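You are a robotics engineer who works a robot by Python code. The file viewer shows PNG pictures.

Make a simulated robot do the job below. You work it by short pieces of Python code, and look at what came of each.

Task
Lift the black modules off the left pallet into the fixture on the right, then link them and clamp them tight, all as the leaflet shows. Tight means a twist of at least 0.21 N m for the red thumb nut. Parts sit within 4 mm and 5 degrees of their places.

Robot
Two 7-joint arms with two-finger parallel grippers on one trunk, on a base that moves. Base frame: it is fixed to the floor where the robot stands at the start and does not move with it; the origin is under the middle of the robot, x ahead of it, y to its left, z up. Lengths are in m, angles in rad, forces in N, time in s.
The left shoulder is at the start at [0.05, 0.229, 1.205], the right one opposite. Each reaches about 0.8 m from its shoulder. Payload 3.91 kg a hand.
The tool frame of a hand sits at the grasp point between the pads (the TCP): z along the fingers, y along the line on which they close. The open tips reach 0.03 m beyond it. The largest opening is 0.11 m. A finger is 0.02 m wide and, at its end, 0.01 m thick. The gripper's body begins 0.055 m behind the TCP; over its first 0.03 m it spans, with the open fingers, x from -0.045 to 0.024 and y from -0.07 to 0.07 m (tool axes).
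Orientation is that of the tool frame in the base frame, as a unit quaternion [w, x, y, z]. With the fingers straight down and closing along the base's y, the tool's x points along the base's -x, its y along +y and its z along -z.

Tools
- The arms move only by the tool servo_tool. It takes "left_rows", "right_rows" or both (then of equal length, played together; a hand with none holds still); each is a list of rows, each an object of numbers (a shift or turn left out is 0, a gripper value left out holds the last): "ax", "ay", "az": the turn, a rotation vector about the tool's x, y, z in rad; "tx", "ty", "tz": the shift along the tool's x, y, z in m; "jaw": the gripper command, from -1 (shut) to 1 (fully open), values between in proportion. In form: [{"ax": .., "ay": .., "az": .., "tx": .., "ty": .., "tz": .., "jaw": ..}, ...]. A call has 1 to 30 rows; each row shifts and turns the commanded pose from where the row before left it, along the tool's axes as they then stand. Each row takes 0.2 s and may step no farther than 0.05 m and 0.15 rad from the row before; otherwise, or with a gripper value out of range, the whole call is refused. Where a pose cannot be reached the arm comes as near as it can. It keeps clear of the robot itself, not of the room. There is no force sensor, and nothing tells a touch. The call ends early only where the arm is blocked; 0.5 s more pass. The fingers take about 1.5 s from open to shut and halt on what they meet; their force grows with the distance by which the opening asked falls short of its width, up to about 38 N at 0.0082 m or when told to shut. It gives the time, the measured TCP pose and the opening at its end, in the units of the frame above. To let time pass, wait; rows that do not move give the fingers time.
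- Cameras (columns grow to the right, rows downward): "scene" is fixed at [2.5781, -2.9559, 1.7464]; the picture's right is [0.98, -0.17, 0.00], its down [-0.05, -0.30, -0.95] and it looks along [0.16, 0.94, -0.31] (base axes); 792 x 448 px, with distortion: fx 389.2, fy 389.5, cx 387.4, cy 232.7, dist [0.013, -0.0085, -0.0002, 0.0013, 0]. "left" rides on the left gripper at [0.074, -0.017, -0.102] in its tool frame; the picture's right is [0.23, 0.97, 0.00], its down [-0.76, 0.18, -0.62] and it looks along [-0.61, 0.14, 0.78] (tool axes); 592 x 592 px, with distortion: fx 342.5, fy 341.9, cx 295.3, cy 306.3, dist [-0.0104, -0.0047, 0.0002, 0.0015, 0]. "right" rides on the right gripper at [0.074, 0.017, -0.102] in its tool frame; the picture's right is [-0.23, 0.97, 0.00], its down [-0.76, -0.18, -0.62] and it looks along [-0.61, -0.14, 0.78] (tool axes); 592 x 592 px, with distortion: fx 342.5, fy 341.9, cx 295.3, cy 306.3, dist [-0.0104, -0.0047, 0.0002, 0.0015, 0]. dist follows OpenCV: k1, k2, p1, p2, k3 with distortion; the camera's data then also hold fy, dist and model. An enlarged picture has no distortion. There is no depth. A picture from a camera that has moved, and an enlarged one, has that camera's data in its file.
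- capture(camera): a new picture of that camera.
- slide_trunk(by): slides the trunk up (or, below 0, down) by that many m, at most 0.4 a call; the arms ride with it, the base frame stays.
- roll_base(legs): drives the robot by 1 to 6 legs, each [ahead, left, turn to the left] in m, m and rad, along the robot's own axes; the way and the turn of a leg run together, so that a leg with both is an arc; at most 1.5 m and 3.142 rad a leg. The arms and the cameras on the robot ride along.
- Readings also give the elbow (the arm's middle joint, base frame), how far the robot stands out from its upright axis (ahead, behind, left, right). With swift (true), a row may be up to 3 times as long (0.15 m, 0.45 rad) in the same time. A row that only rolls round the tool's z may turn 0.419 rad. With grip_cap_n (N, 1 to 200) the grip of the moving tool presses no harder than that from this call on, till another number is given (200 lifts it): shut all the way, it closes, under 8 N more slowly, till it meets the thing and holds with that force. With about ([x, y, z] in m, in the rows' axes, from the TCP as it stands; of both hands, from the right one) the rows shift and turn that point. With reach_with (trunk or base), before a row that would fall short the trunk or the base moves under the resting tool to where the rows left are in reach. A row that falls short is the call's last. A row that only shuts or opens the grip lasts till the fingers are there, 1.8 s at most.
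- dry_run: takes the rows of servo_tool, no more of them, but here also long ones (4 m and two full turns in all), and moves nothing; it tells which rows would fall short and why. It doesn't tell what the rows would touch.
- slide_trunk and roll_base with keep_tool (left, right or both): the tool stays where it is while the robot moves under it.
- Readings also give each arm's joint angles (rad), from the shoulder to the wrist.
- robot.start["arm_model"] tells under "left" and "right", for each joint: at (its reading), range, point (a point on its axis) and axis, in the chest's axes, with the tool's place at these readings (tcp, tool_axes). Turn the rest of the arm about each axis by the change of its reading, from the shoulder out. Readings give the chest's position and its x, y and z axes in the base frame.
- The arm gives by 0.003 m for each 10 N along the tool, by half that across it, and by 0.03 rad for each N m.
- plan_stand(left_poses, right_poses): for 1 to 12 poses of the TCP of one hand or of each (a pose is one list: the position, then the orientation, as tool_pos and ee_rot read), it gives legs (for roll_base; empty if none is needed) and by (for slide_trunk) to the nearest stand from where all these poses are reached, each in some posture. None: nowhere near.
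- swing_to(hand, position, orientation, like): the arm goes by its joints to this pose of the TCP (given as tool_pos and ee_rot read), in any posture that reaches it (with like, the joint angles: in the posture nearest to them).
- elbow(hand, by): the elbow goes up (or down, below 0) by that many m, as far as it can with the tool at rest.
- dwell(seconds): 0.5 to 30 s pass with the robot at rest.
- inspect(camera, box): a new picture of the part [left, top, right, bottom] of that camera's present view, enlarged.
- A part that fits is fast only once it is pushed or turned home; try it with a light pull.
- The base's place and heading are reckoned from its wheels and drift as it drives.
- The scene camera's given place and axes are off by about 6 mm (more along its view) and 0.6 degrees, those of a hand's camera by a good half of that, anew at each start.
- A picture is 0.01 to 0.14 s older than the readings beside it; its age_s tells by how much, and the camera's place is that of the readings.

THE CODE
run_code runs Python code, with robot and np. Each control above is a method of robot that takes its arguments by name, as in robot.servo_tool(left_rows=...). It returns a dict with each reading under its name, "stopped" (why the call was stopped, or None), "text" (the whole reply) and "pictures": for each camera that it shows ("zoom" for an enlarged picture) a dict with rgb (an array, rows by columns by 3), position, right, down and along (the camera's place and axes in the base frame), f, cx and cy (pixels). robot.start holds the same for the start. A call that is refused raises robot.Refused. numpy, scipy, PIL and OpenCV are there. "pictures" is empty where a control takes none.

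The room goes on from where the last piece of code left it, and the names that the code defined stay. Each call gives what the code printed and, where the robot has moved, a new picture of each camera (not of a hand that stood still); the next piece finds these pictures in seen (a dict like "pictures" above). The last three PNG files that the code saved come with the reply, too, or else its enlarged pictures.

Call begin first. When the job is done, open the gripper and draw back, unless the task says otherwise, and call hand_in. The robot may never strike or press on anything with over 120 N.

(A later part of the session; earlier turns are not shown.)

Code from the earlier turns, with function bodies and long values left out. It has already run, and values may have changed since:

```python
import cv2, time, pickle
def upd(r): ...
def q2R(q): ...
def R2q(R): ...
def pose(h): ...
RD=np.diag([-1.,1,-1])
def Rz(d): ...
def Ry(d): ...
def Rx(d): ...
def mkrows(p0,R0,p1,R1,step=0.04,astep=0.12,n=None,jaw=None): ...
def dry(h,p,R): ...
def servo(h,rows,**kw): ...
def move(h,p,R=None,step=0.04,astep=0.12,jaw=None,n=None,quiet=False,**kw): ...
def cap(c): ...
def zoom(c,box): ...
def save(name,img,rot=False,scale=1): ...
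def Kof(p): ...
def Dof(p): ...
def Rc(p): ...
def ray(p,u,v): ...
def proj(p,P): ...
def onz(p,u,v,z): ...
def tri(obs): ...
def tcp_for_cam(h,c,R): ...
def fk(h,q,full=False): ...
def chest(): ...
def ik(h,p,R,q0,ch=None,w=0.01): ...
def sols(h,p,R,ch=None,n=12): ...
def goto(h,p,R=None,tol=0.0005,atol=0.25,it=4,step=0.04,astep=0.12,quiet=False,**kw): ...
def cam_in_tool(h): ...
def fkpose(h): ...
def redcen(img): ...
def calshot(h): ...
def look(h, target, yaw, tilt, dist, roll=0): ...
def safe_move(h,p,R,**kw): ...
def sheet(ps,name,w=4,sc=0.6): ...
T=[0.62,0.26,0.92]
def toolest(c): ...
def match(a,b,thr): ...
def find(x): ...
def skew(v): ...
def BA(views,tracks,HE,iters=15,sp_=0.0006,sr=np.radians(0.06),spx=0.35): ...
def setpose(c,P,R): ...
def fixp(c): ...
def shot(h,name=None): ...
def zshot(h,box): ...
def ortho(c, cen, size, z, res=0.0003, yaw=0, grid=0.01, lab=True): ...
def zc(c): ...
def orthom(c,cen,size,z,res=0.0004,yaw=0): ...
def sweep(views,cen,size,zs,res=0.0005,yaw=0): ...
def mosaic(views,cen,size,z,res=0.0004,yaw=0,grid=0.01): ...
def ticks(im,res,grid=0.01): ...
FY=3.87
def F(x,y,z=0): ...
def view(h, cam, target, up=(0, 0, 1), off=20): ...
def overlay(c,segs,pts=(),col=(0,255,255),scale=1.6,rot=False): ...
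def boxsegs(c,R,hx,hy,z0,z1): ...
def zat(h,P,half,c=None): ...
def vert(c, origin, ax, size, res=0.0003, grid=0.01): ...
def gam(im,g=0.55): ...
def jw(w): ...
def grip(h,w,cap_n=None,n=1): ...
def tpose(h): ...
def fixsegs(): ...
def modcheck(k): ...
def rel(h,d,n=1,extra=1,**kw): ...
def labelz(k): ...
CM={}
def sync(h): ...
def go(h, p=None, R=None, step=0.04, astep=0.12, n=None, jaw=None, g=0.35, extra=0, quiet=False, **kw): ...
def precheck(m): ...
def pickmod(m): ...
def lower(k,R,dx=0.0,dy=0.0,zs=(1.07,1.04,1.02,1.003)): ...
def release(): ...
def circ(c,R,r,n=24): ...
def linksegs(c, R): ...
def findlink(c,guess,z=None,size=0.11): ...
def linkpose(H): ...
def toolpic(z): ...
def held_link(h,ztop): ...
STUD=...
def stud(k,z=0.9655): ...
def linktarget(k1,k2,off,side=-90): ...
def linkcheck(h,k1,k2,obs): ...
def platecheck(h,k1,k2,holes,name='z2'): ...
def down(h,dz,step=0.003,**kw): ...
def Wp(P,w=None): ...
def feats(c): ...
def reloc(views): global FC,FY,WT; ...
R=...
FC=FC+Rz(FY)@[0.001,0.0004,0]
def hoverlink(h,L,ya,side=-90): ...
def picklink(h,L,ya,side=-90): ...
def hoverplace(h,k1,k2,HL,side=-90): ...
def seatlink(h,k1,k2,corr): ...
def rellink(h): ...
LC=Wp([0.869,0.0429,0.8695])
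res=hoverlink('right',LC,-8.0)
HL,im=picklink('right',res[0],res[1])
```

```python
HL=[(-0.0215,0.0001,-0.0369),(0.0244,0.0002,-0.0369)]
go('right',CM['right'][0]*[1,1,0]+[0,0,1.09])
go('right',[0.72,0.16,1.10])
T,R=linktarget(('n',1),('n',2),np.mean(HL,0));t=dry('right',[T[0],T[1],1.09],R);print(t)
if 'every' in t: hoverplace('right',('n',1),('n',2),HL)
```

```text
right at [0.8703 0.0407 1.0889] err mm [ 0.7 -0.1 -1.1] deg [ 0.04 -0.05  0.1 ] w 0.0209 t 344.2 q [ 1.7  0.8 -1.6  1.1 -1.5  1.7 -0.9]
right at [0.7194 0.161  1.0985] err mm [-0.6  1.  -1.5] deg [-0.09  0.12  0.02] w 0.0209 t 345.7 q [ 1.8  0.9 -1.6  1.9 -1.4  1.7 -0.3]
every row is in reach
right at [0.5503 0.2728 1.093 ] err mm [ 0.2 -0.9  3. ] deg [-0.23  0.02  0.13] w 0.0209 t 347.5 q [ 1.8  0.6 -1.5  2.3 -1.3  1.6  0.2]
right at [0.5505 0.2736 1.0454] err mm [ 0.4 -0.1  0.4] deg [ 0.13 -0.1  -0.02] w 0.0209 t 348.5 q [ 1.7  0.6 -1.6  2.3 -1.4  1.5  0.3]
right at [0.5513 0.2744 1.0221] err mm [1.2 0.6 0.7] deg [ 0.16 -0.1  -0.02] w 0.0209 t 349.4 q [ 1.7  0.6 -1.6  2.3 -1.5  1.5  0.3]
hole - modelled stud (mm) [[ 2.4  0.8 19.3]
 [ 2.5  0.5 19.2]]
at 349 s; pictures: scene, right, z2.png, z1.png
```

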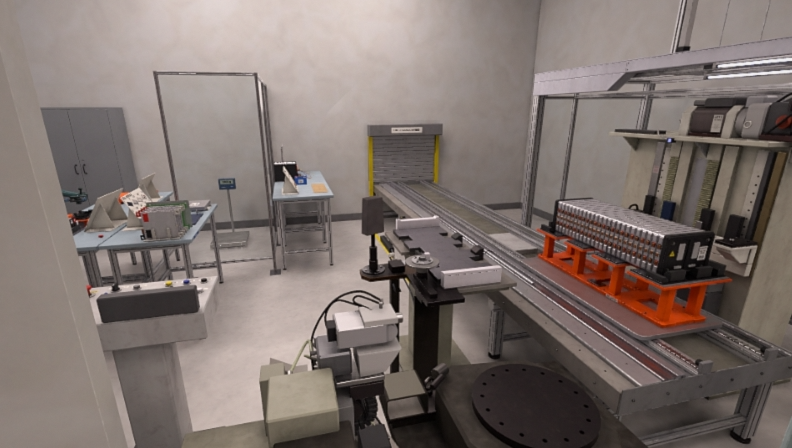

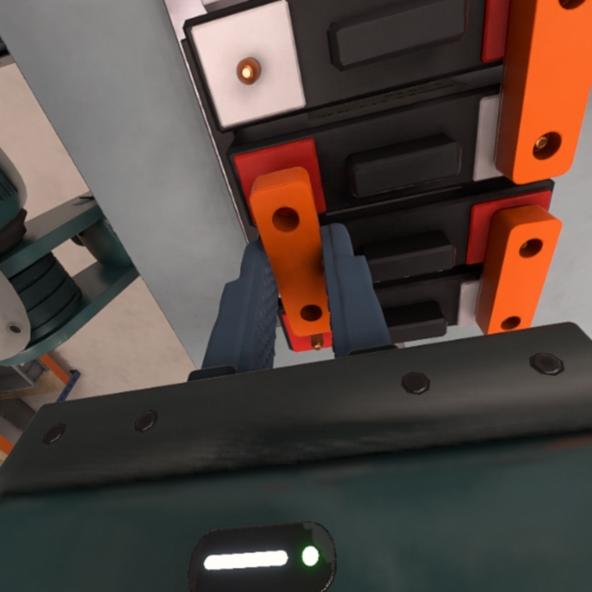

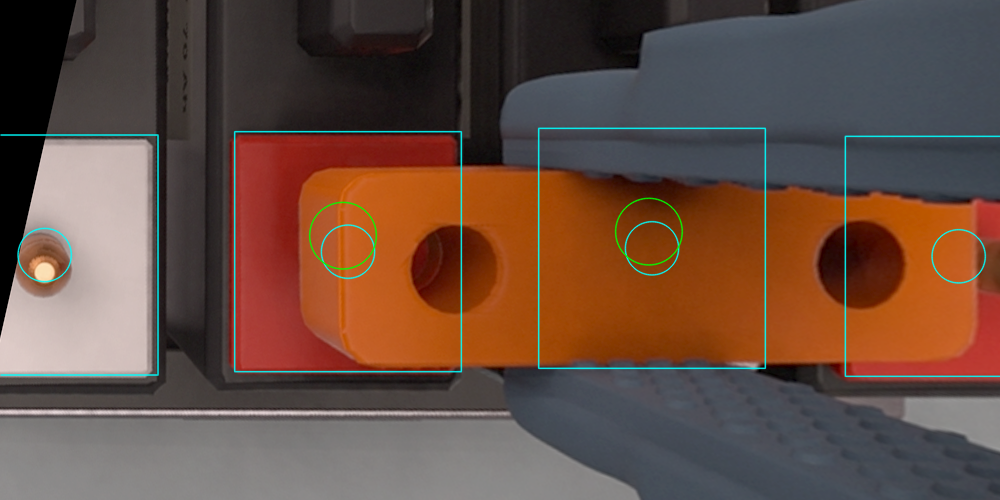

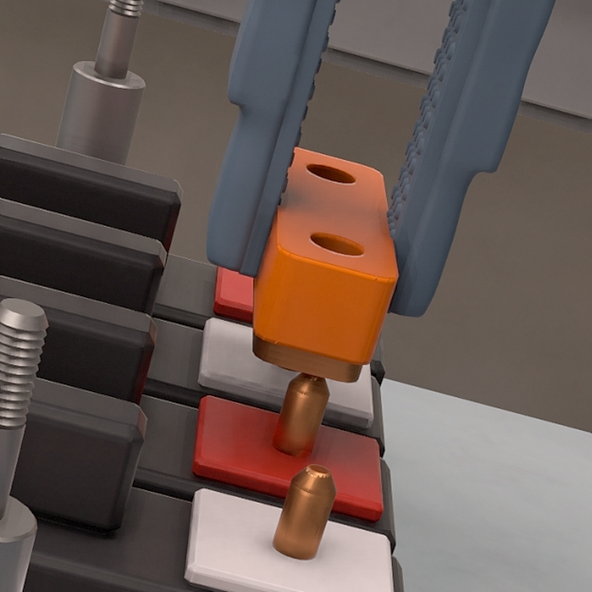

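```python
go('right',CM['right'][0]+Rz(FY)@[-0.0028,-0.00045,0],g=0,extra=2)
platecheck('right',('n',1),('n',2),HL)
```

```text
right at [0.5481 0.2738 1.0225] err mm [0.4 0.5 0.8] deg [ 0.08 -0.04 -0.04] w 0.0209 t 350.2 q [ 1.7  0.6 -1.6  2.3 -1.5  1.5  0.3]
hole - modelled stud (mm) [[-1.2  0.3 19.8]
 [-1.2  0.  19.7]]
at 350 s; pictures: scene, right, z2.png
```

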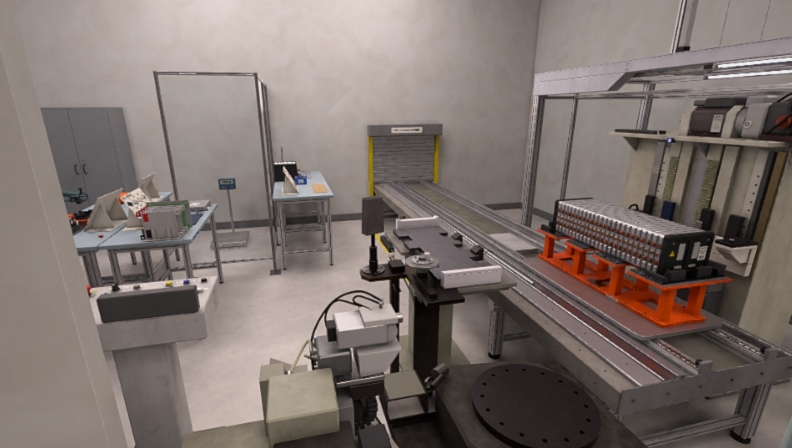

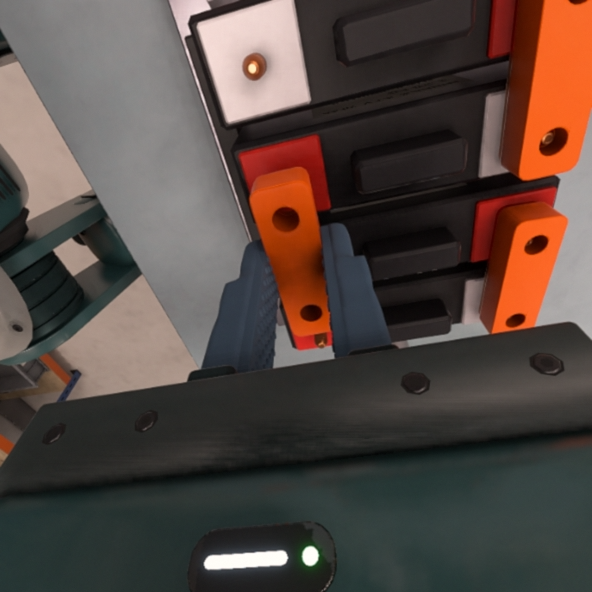

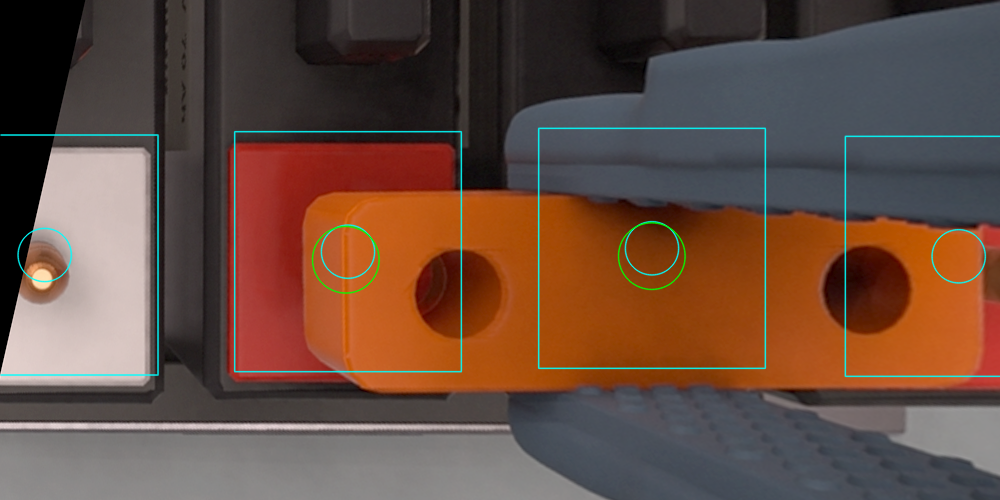

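```python
seatlink('right',('n',1),('n',2),(-0.3,0.4))
```

```text
right at [0.5484 0.2743 1.0208] err mm [0.9 0.6 1.2] deg [ 0.09 -0.08 -0.04] w 0.0209 t 350.8 q [ 1.7  0.6 -1.6  2.3 -1.5  1.5  0.3]
right at [0.5477 0.2747 1.0101] err mm [ 0.2  1.  -0.6] deg [-0.03  0.03 -0.02] w 0.0209 t 351.7 q [ 1.6  0.5 -1.7  2.3 -1.6  1.5  0.3]
right at [0.5475 0.275  1.0027] err mm [0.1 1.2 4.1] deg [-0.02 -0.05  0.02] w 0.0209 t 353.0 q [ 1.6  0.5 -1.7  2.3 -1.6  1.5  0.3]
at 353 s; pictures: scene, right, z1.png
```

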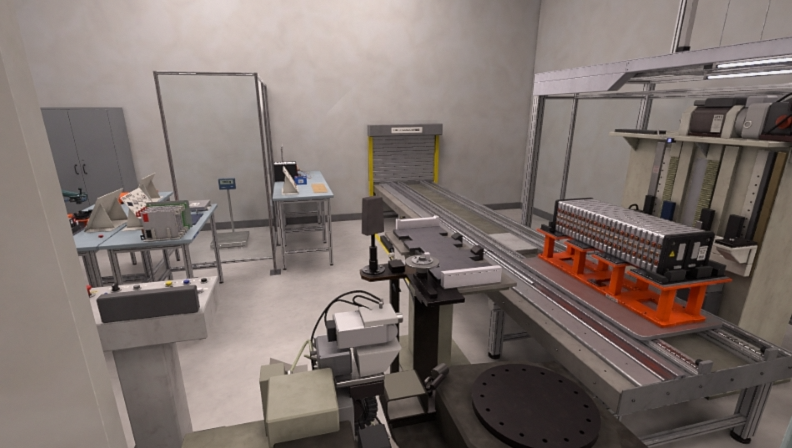

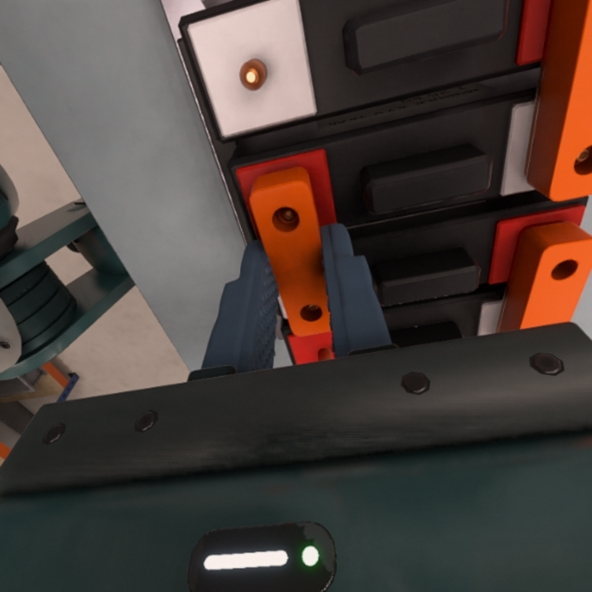

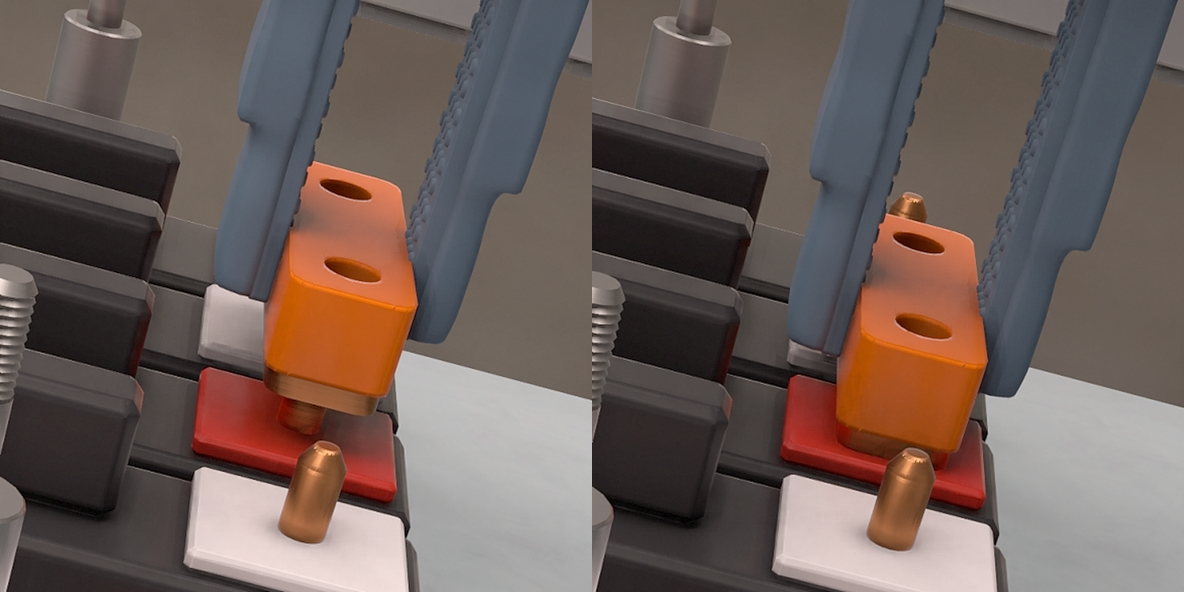

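```python
rellink('right')
BV=[]
for yaw,tilt,dT in [(-90,10,(0,0,0)),(-45,10,(0,0,0)),(0,15,(0,0,0))]:
    p,R=look('right',np.array([0.67,0.01,0.88])+dT,yaw,tilt,0.36);p[2]=max(p[2],1.12)
    go('right',p,R,astep=0.14,extra=2,jaw=1);BV.append(shot('right'))
zs=np.arange(0.875,0.895,0.0005)
print(sweep(BV,(0.545,-0.005),(0.03,0.03),zs),sweep(BV,(0.807,0.012),(0.03,0.03),zs))
im=mosaic(BV,(0.675,0.003),(0.32,0.16),0.884,res=0.00028,yaw=0);save('m1',np.rot90(im,-1))
z=zat('left',F(0,0.132,0.135),40)
save('z1',gam(vert(z,F(0,0.132,0.9995-FC[2]),-Rz(FY)@[1,0,0],(0.06,0.06),0.0001,grid=0.005),0.7))
```

```text
right at [0.5478 0.275  1.0029] err mm [0.4 1.3 1.3] deg [ 0.04 -0.09 -0.04] w 0.0209 t 353.5 q [ 1.6  0.5 -1.7  2.3 -1.6  1.5  0.3]
right width 0.036
right at [0.5462 0.2745 1.0258] err mm [-1.3  0.8 -0.8] deg [ 0.04 -0.03  0.01] w 0.036 t 355.3 q [ 1.7  0.5 -1.6  2.3 -1.5  1.5  0.3]
right at [0.5471 0.2747 1.1048] err mm [-0.3  1.  -1.9] deg [ 0.02 -0.    0.01] w 0.036 t 356.4 q [ 1.8  0.5 -1.5  2.3 -1.3  1.6  0.3]
right at [0.6828 0.0173 1.1181] err mm [ 1.1  0.1 -2. ] deg [ 0.09  0.04 -0.14] w 0.1095 t 358.6 q [ 1.6  1.4 -1.3  2.  -1.3  1.7 -0.8]
right at [0.6726 0.0229 1.1215] err mm [-0.6 -0.4  1.4] deg [-0.05  0.34 -0.06] w 0.1095 t 360.2 q [ 1.6  1.3 -1.3  1.9 -1.3  1.8 -1.5]
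right at [0.6839 0.0211 1.1191] err mm [ 0.1 -0.6 -0.9] deg [-0.04  0.06 -0.08] w 0.1095 t 362.0 q [ 1.6  1.2 -1.3  1.8 -1.3  2.  -2.3]
(np.float64(0.8849999999999989), np.float32(0.6917472), 2) (np.float64(0.8774999999999997), np.float32(0.7168524), 3)
at 362 s; pictures: scene, right, m1.png, z1.png
```

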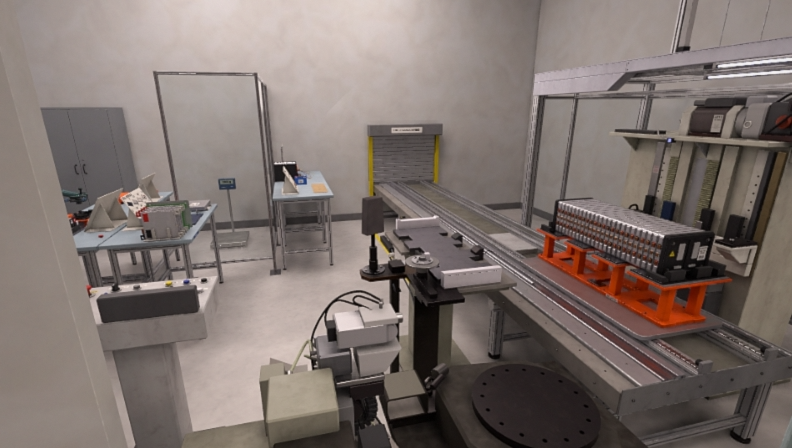

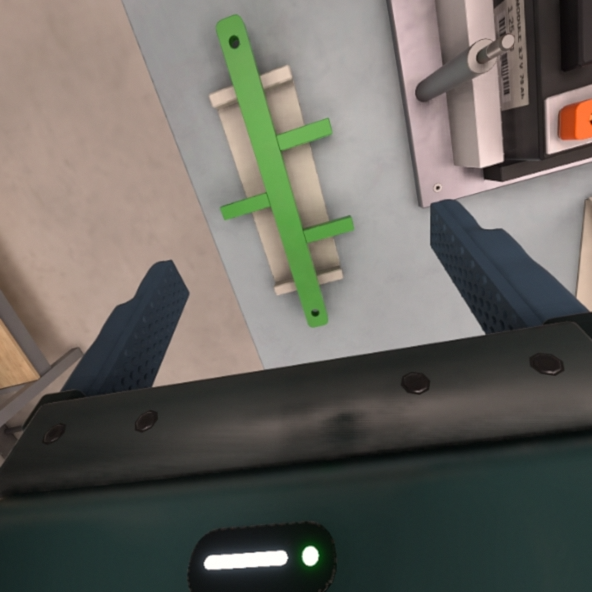

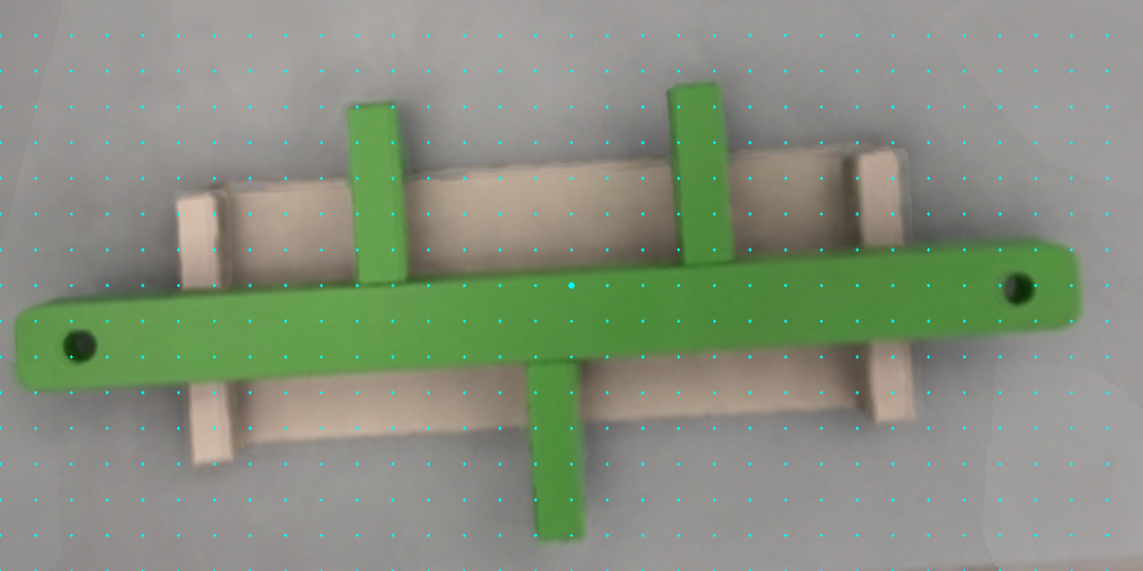

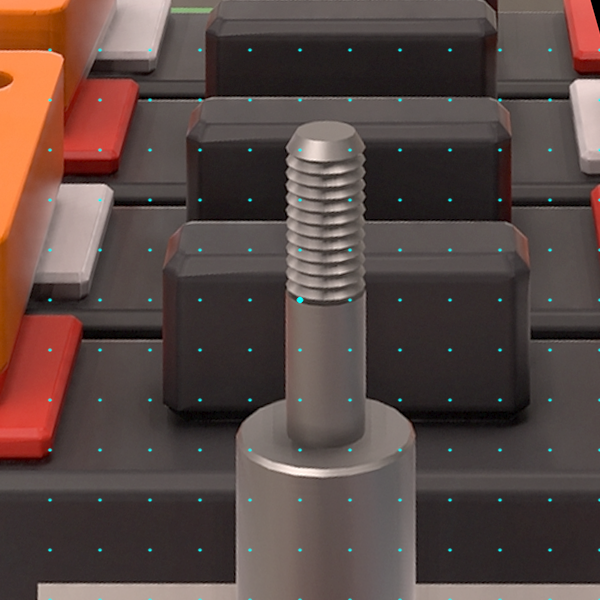

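```python
BC=np.array([0.6688,-0.006,0.883]);BY=3.54
def barsegs(c,R):  # R: x along the bar, two fingers on +y
    sg=boxsegs(c,R,0.149,0.012,0,0)[:4]+circ(c+R@[0.132,0,0],R,0.00475)+circ(c+R@[-0.132,0,0],R,0.00475)
    for x,y in[(0.046,0.037),(-0.046,0.037),(0,-0.037)]: sg+=boxsegs(c+R@[x,y,0],R,0.007,0.025,0,0)[:4]
    return sg
G=BC+Rz(BY)@[0.023,0,0];RB=Rz(BY)@RD
go('right',[G[0],G[1],1.0],RB,jaw=jw(0.045),step=0.03)
go('right',[G[0],G[1],0.928],RB,step=0.02,extra=3)
c=shot('right');save('z1',overlay(c,barsegs(BC,Rz(BY)),scale=2)[:800]);print(c['te'][0]-G)
```

```text
right at [ 0.6907 -0.0063  1.0011] err mm [-1.1 -1.8  1.1] deg [ 0.05 -0.24  0.16] w 0.0452 t 363.4 q [ 1.3  1.4 -1.4  2.  -1.6  1.5 -2.4]
right at [ 0.6903 -0.0063  0.9271] err mm [-1.5 -1.8 -0.9] deg [ 0.03 -0.19 -0.03] w 0.0452 t 364.9 q [ 1.2  1.4 -1.5  2.  -1.7  1.4 -2.4]
[-0.0005 -0.0006  0.0446]
at 365 s; pictures: scene, right, z1.png
```

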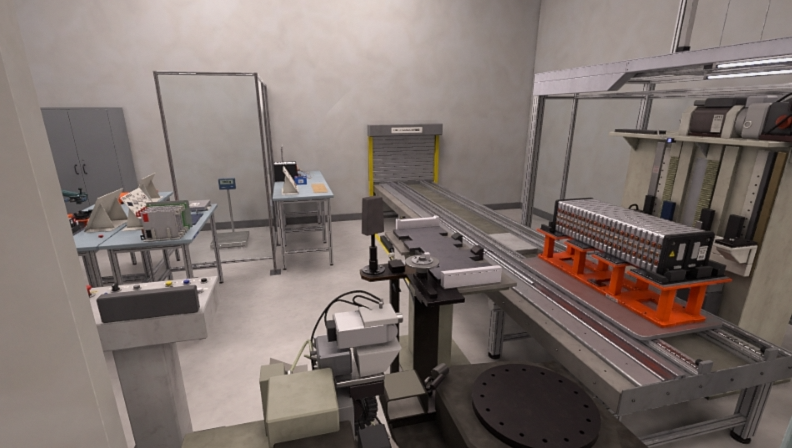

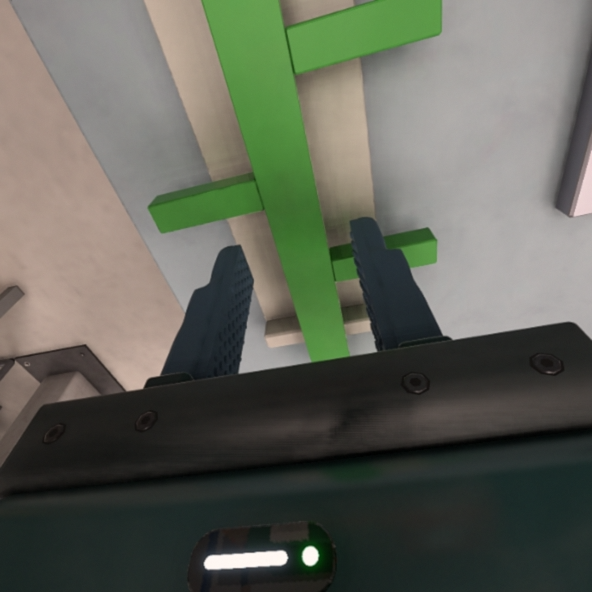

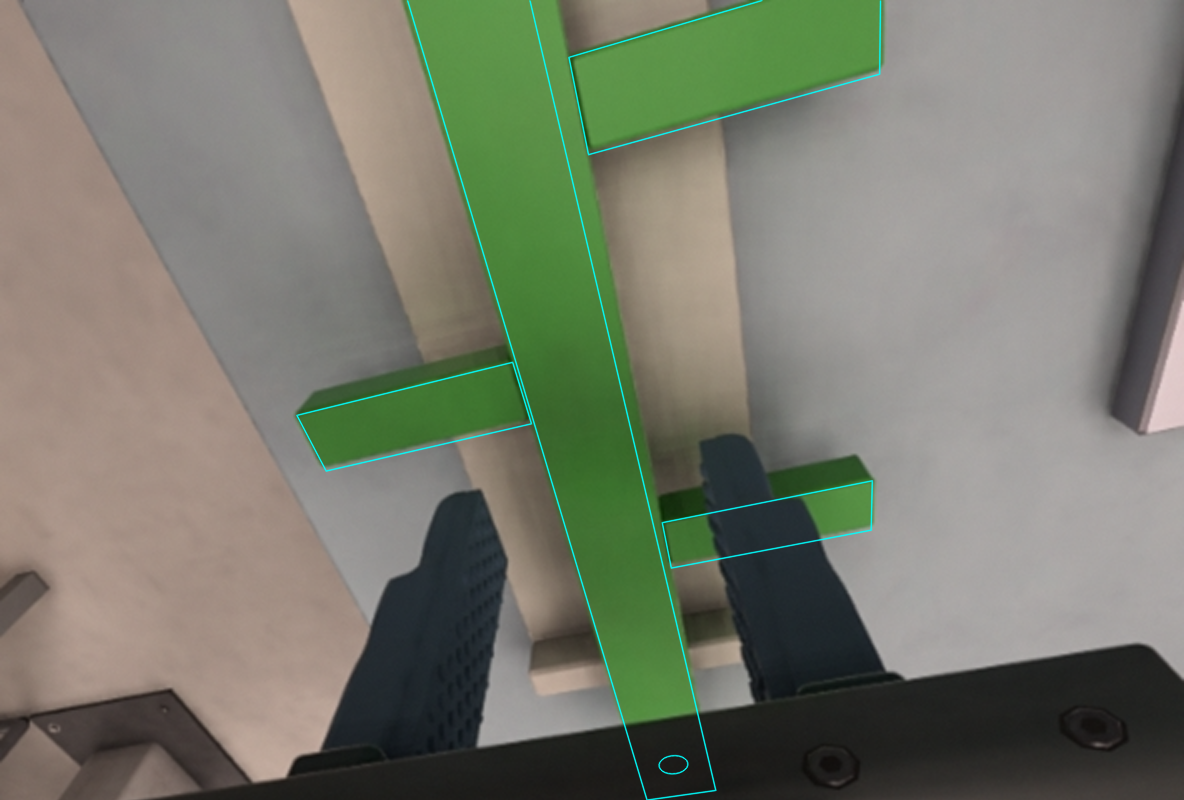

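```python
go('right',[G[0],G[1],0.9005],RB,step=0.01,extra=2)
grip('right',0.0,n=2)
zb=0.883-tpose('right')[0][2];print(zb)
go('right',[G[0],G[1],0.93],RB,step=0.01,extra=2)
c=shot('right');t=toolpic(c)
im,_=orthom(t,(-0.02,0),(0.13,0.15),zb,0.00015);save('z1',ticks(gam(im,0.7),0.00015))
z=zat('left',[0.67,0.0,0.91],90);save('z2',z)
```

```text
right at [ 0.6919 -0.0042  0.9016] err mm [0.2 0.4 1.1] deg [ 0.06 -0.22 -0.03] w 0.0452 t 366.0 q [ 1.2  1.3 -1.5  1.9 -1.8  1.3 -2.4]
right width 0.0233
-0.01808728836147533
right at [ 0.6933 -0.004   0.9313] err mm [1.5 0.6 1.3] deg [0.01 0.07 0.07] w 0.0233 t 368.4 q [ 1.2  1.4 -1.4  2.  -1.7  1.4 -2.4]
at 368 s; pictures: scene, right, z1.png, z2.png
```

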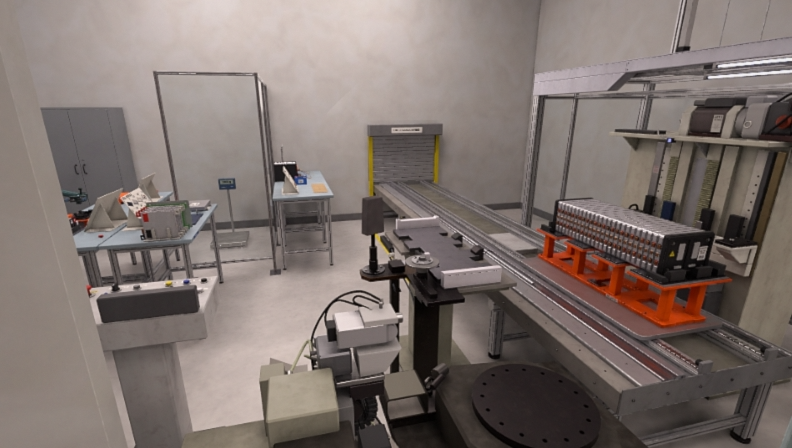

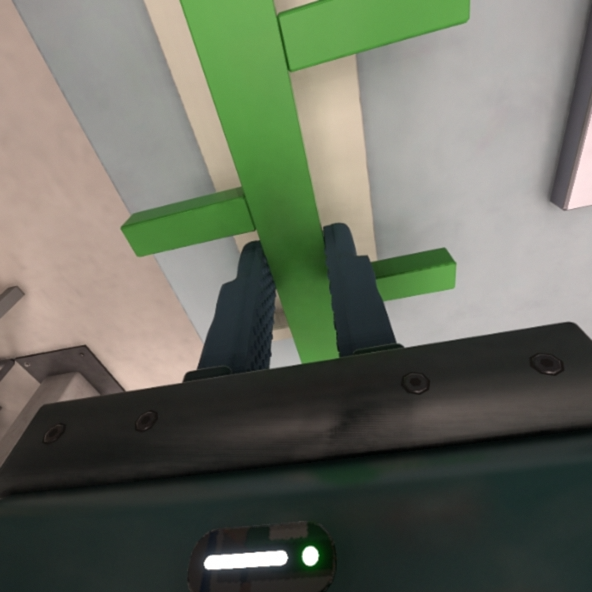

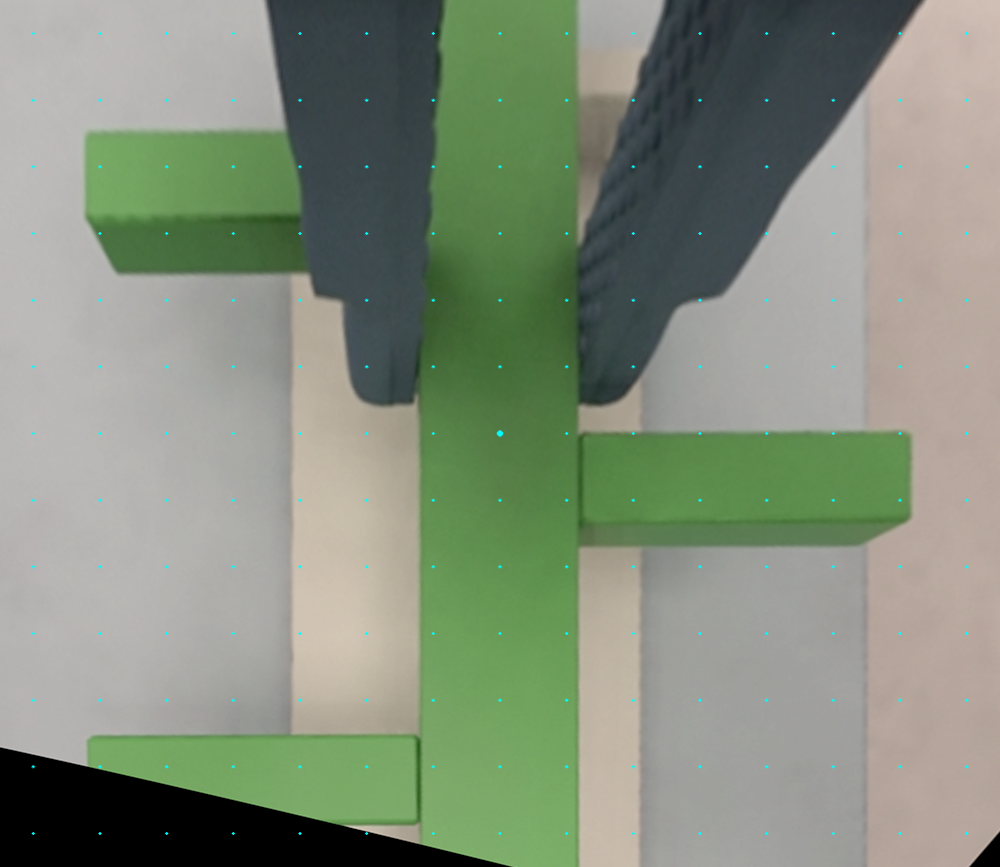

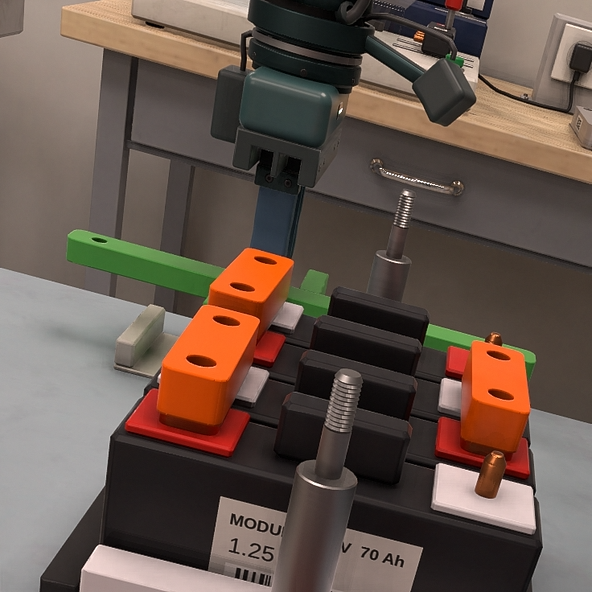

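```python
BO=np.array([-0.026,0.0,-0.0185])   # bar centre (top face) in the hand frame
go('right',[G[0],G[1],1.10],RB,step=0.03)
YB=Rz(FY-90);RB2=YB@RD
TB=F(0,0,0)-YB@[BO[0],BO[1],0]
print(dry('right',[0.66,0.12,1.10],RB2))
go('right',[0.66,0.12,1.10],RB2,astep=0.1)
go('right',[TB[0],TB[1],1.10],RB2,step=0.03)
go('right',[TB[0],TB[1],1.06],RB2,step=0.012,extra=2)
def barcheck():
    c=shot('left');zs_=[zat('left',F(0,y,0.16),hf,c) for y,hf in((0.132,42),(-0.132,24))]
    ims=[vert(z,F(0,y,1.02-FC[2]),-Rz(FY)@[1,0,0],(0.05,0.06),0.0001,grid=0.005) for z,y in zip(zs_,(0.132,-0.132))]
    save('z1',gam(np.hstack(ims),0.7))
    c=shot('right');tp,tR=c['te'];res=0.0002
    im,_=orthom(c,F(0,0.02),(0.17,0.2),0.9655,res,yaw=FY);im=np.ascontiguousarray(gam(im,0.7));Hh,W=im.shape[:2]
    def px(P):
        d=Rz(FY).T@(P-F(0,0.02));return (int(round(((W-1)/2-d[1]/res)*16)),int(round(((Hh-1)/2-d[0]/res)*16)))
    for k in STUD:
        for a,b in boxsegs(stud(k),Rz(FY),0.018,0.017,0,0)[:4]: cv2.line(im,px(a),px(b),(0,255,255),1,cv2.LINE_AA,4)
    save('z2',im)
    for s in(-1,1): print('hole in fixture frame',Rz(FY).T@(tp+tR@RD@(BO+[s*0.132,0,-0.014])-FC)*1000)
barcheck()
```

```text
right at [ 0.6933 -0.005   1.1005] err mm [ 1.6 -0.4  0.5] deg [-0.01  0.13  0.05] w 0.0233 t 370.1 q [ 1.5  1.3 -1.2  2.  -1.5  1.8 -2.4]
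every row is in reach
right at [0.6608 0.1227 1.0997] err mm [ 0.8  2.7 -0.3] deg [-0.3   0.13 -0.08] w 0.0233 t 373.8 q [ 1.5  1.  -1.2  2.1 -1.4  1.8 -0.4]
right at [0.603  0.2491 1.0997] err mm [-1.1  0.2 -0.3] deg [-0.21  0.07 -0.03] w 0.0233 t 375.2 q [ 1.7  0.6 -1.3  2.2 -1.4  1.8  0.1]
right at [0.6052 0.2491 1.0603] err mm [1.1 0.2 0.3] deg [0.14 0.12 0.04] w 0.0233 t 376.4 q [ 1.6  0.7 -1.4  2.2 -1.5  1.7  0.1]
hole in fixture frame [  2.3344 133.0215 162.7758]
hole in fixture frame [   2.3493 -130.978   162.2519]
at 376 s; pictures: scene, right, z1.png, z2.png
```

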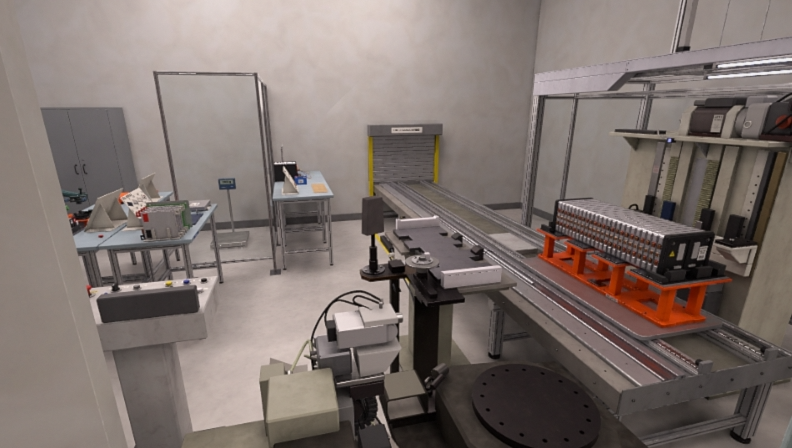

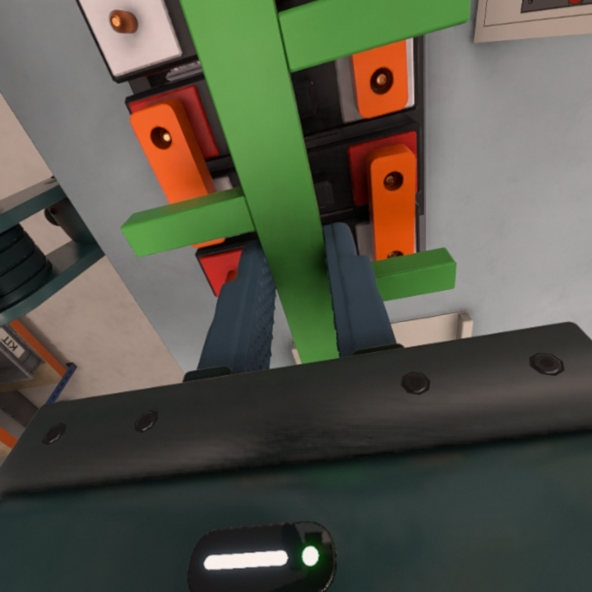

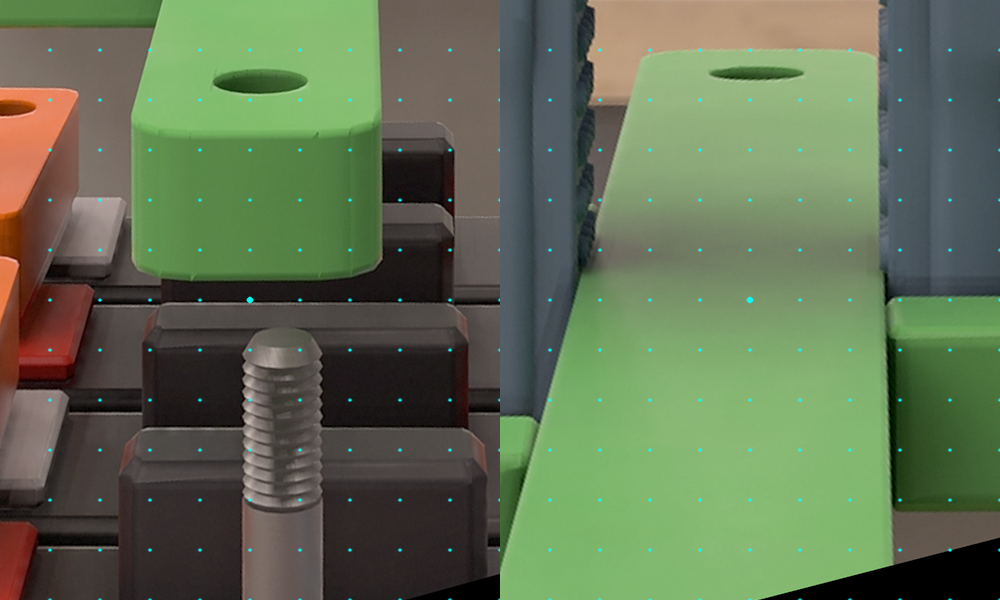

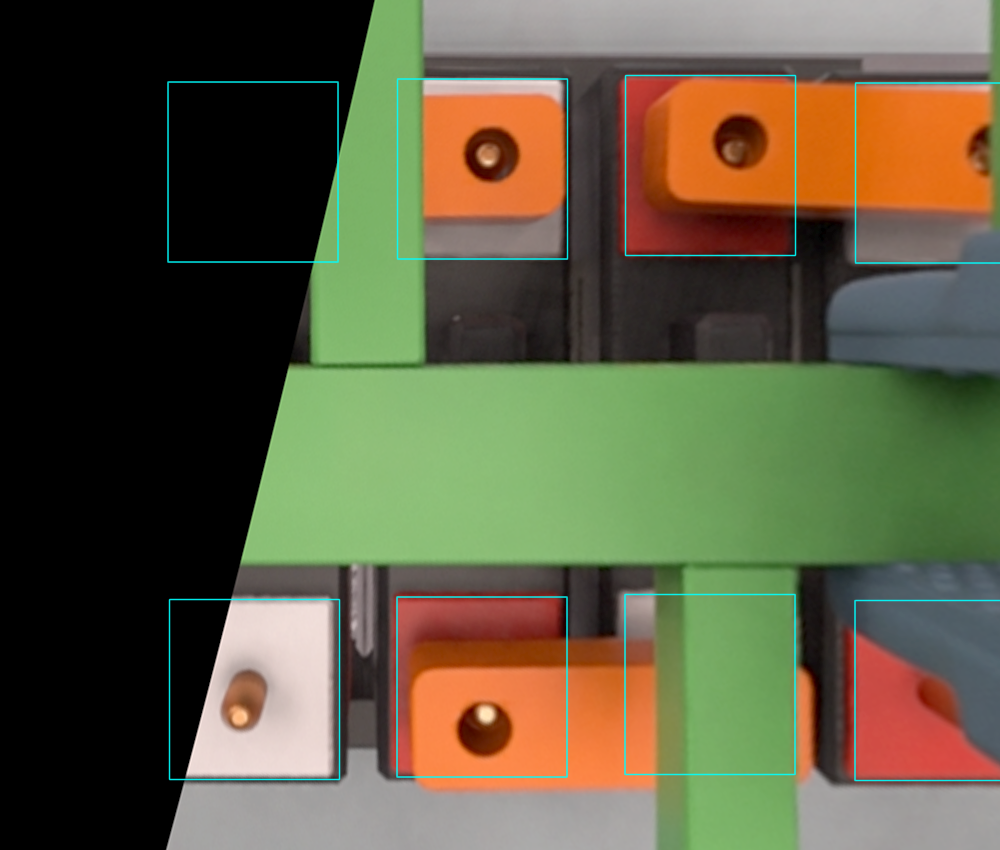

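```python
go('right',CM['right'][0]+Rz(FY)@[-0.0023,0.0004,-0.007],g=0,step=0.005,extra=2)
barcheck()
```

```text
right at [0.6017 0.2493 1.0521] err mm [-0.5  0.1 -1. ] deg [ 0.13  0.05 -0.03] w 0.0233 t 377.3 q [ 1.6  0.7 -1.4  2.2 -1.5  1.7  0.1]
hole in fixture frame [ -1.3082 133.2705 155.1382]
hole in fixture frame [  -1.1642 -130.7283  154.378 ]
at 377 s; pictures: scene, right, z1.png, z2.png
```

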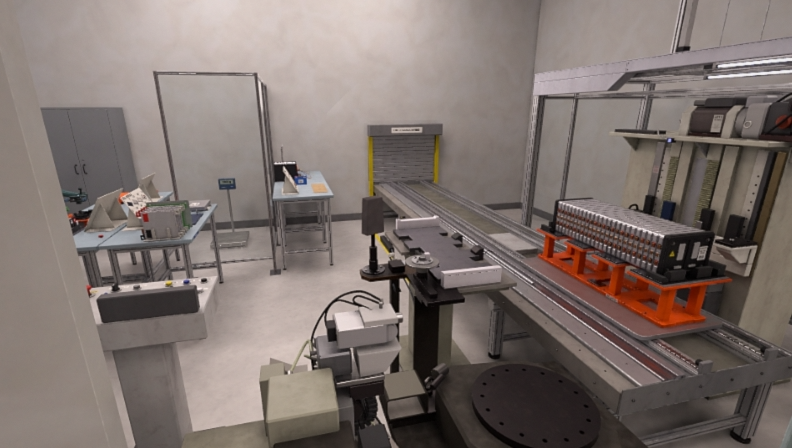

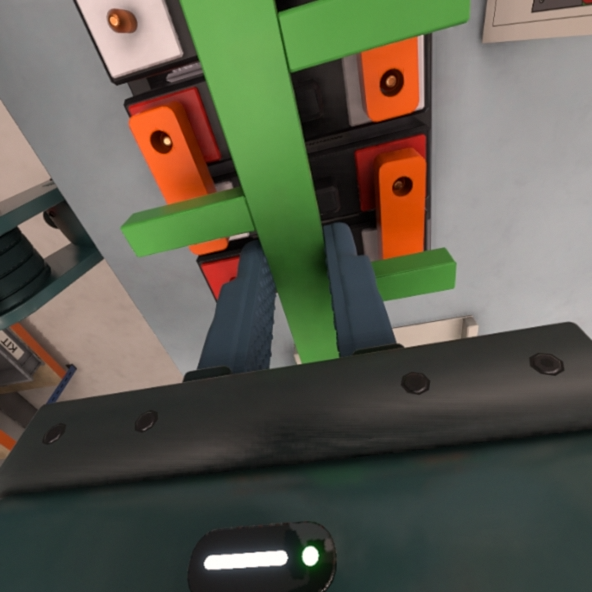

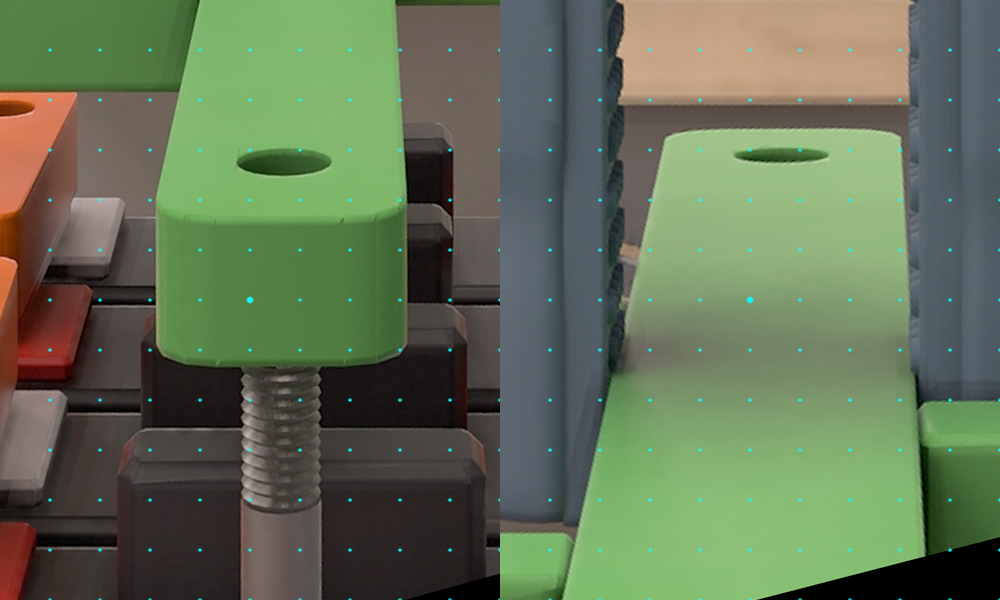

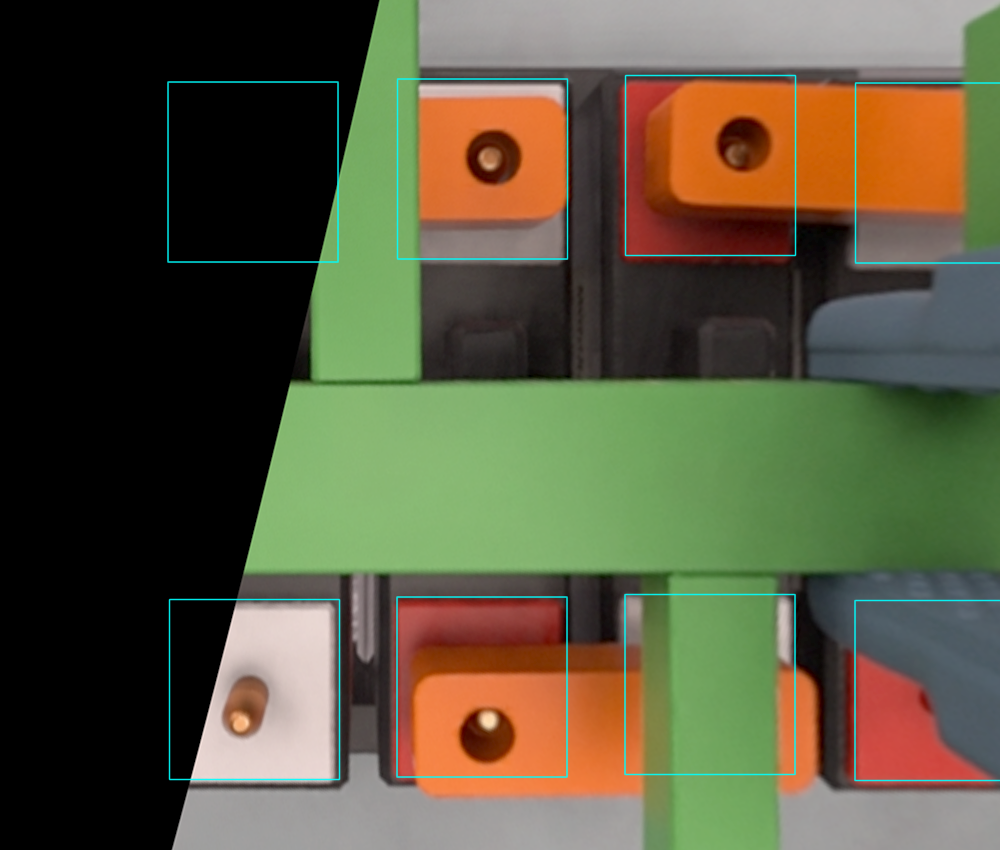

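```python
for dz in (0.005,0.005,0.008,0.008,0.006):
    down('right',dz,step=0.0025)
    if tpose('right')[0][2]-CM['right'][0][2]>0.0022: print('HALT');break
z=zat('left',F(0,0.132,0.135),70);save('z1',gam(z['rgb'],0.7),scale=1.4)
```

```text
right at [0.6027 0.2489 1.049 ] err mm [ 0.6 -0.3  0.9] deg [ 0.08  0.13 -0.06] w 0.0233 t 378.1 q [ 1.6  0.7 -1.4  2.2 -1.5  1.7  0.1]
right at [0.6032 0.2492 1.0451] err mm [1.1 0.  2. ] deg [-0.89  0.05 -0.1 ] w 0.0235 t 378.8 q [ 1.6  0.7 -1.4  2.2 -1.5  1.7  0.1]
right at [0.6031 0.2498 1.0419] err mm [0.9 0.6 6.8] deg [-0.8  -0.1   0.01] w 0.0234 t 379.9 q [ 1.5  0.7 -1.4  2.2 -1.5  1.7  0.1]
HALT
at 380 s; pictures: scene, right, z1.png
```

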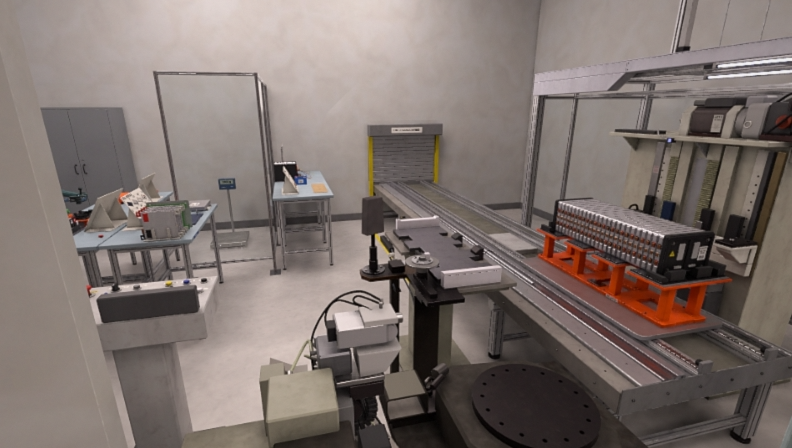

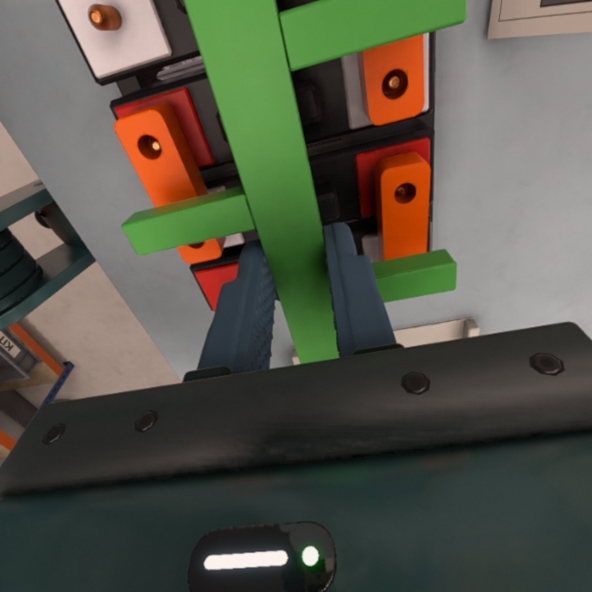

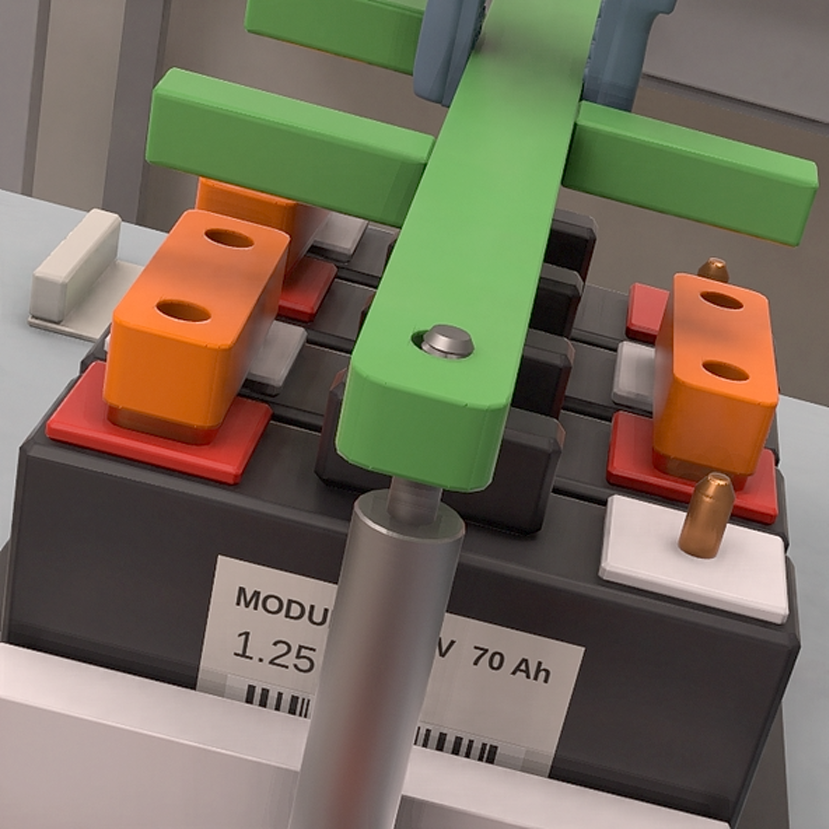

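```python
down('right',-0.007)
def barends(zc=1.015):
    c=shot('left');zs_=[zat('left',F(0,y,zc-FC[2]),hf,c) for y,hf in((0.132,42),(-0.132,24))]
    ims=[vert(z,F(0,y,1.02-FC[2]),-Rz(FY)@[1,0,0],(0.05,0.06),0.0001,grid=0.005) for z,y in zip(zs_,(0.132,-0.132))]
    save('z1',gam(np.hstack(ims),0.7))
barends()
```

```text
right at [0.6035 0.2502 1.0418] err mm [ 1.3  1.  -0.4] deg [-0.49  0.07  0.13] w 0.0234 t 380.9 q [ 1.5  0.7 -1.4  2.2 -1.5  1.7  0.1]
at 381 s; pictures: scene, z1.png
```

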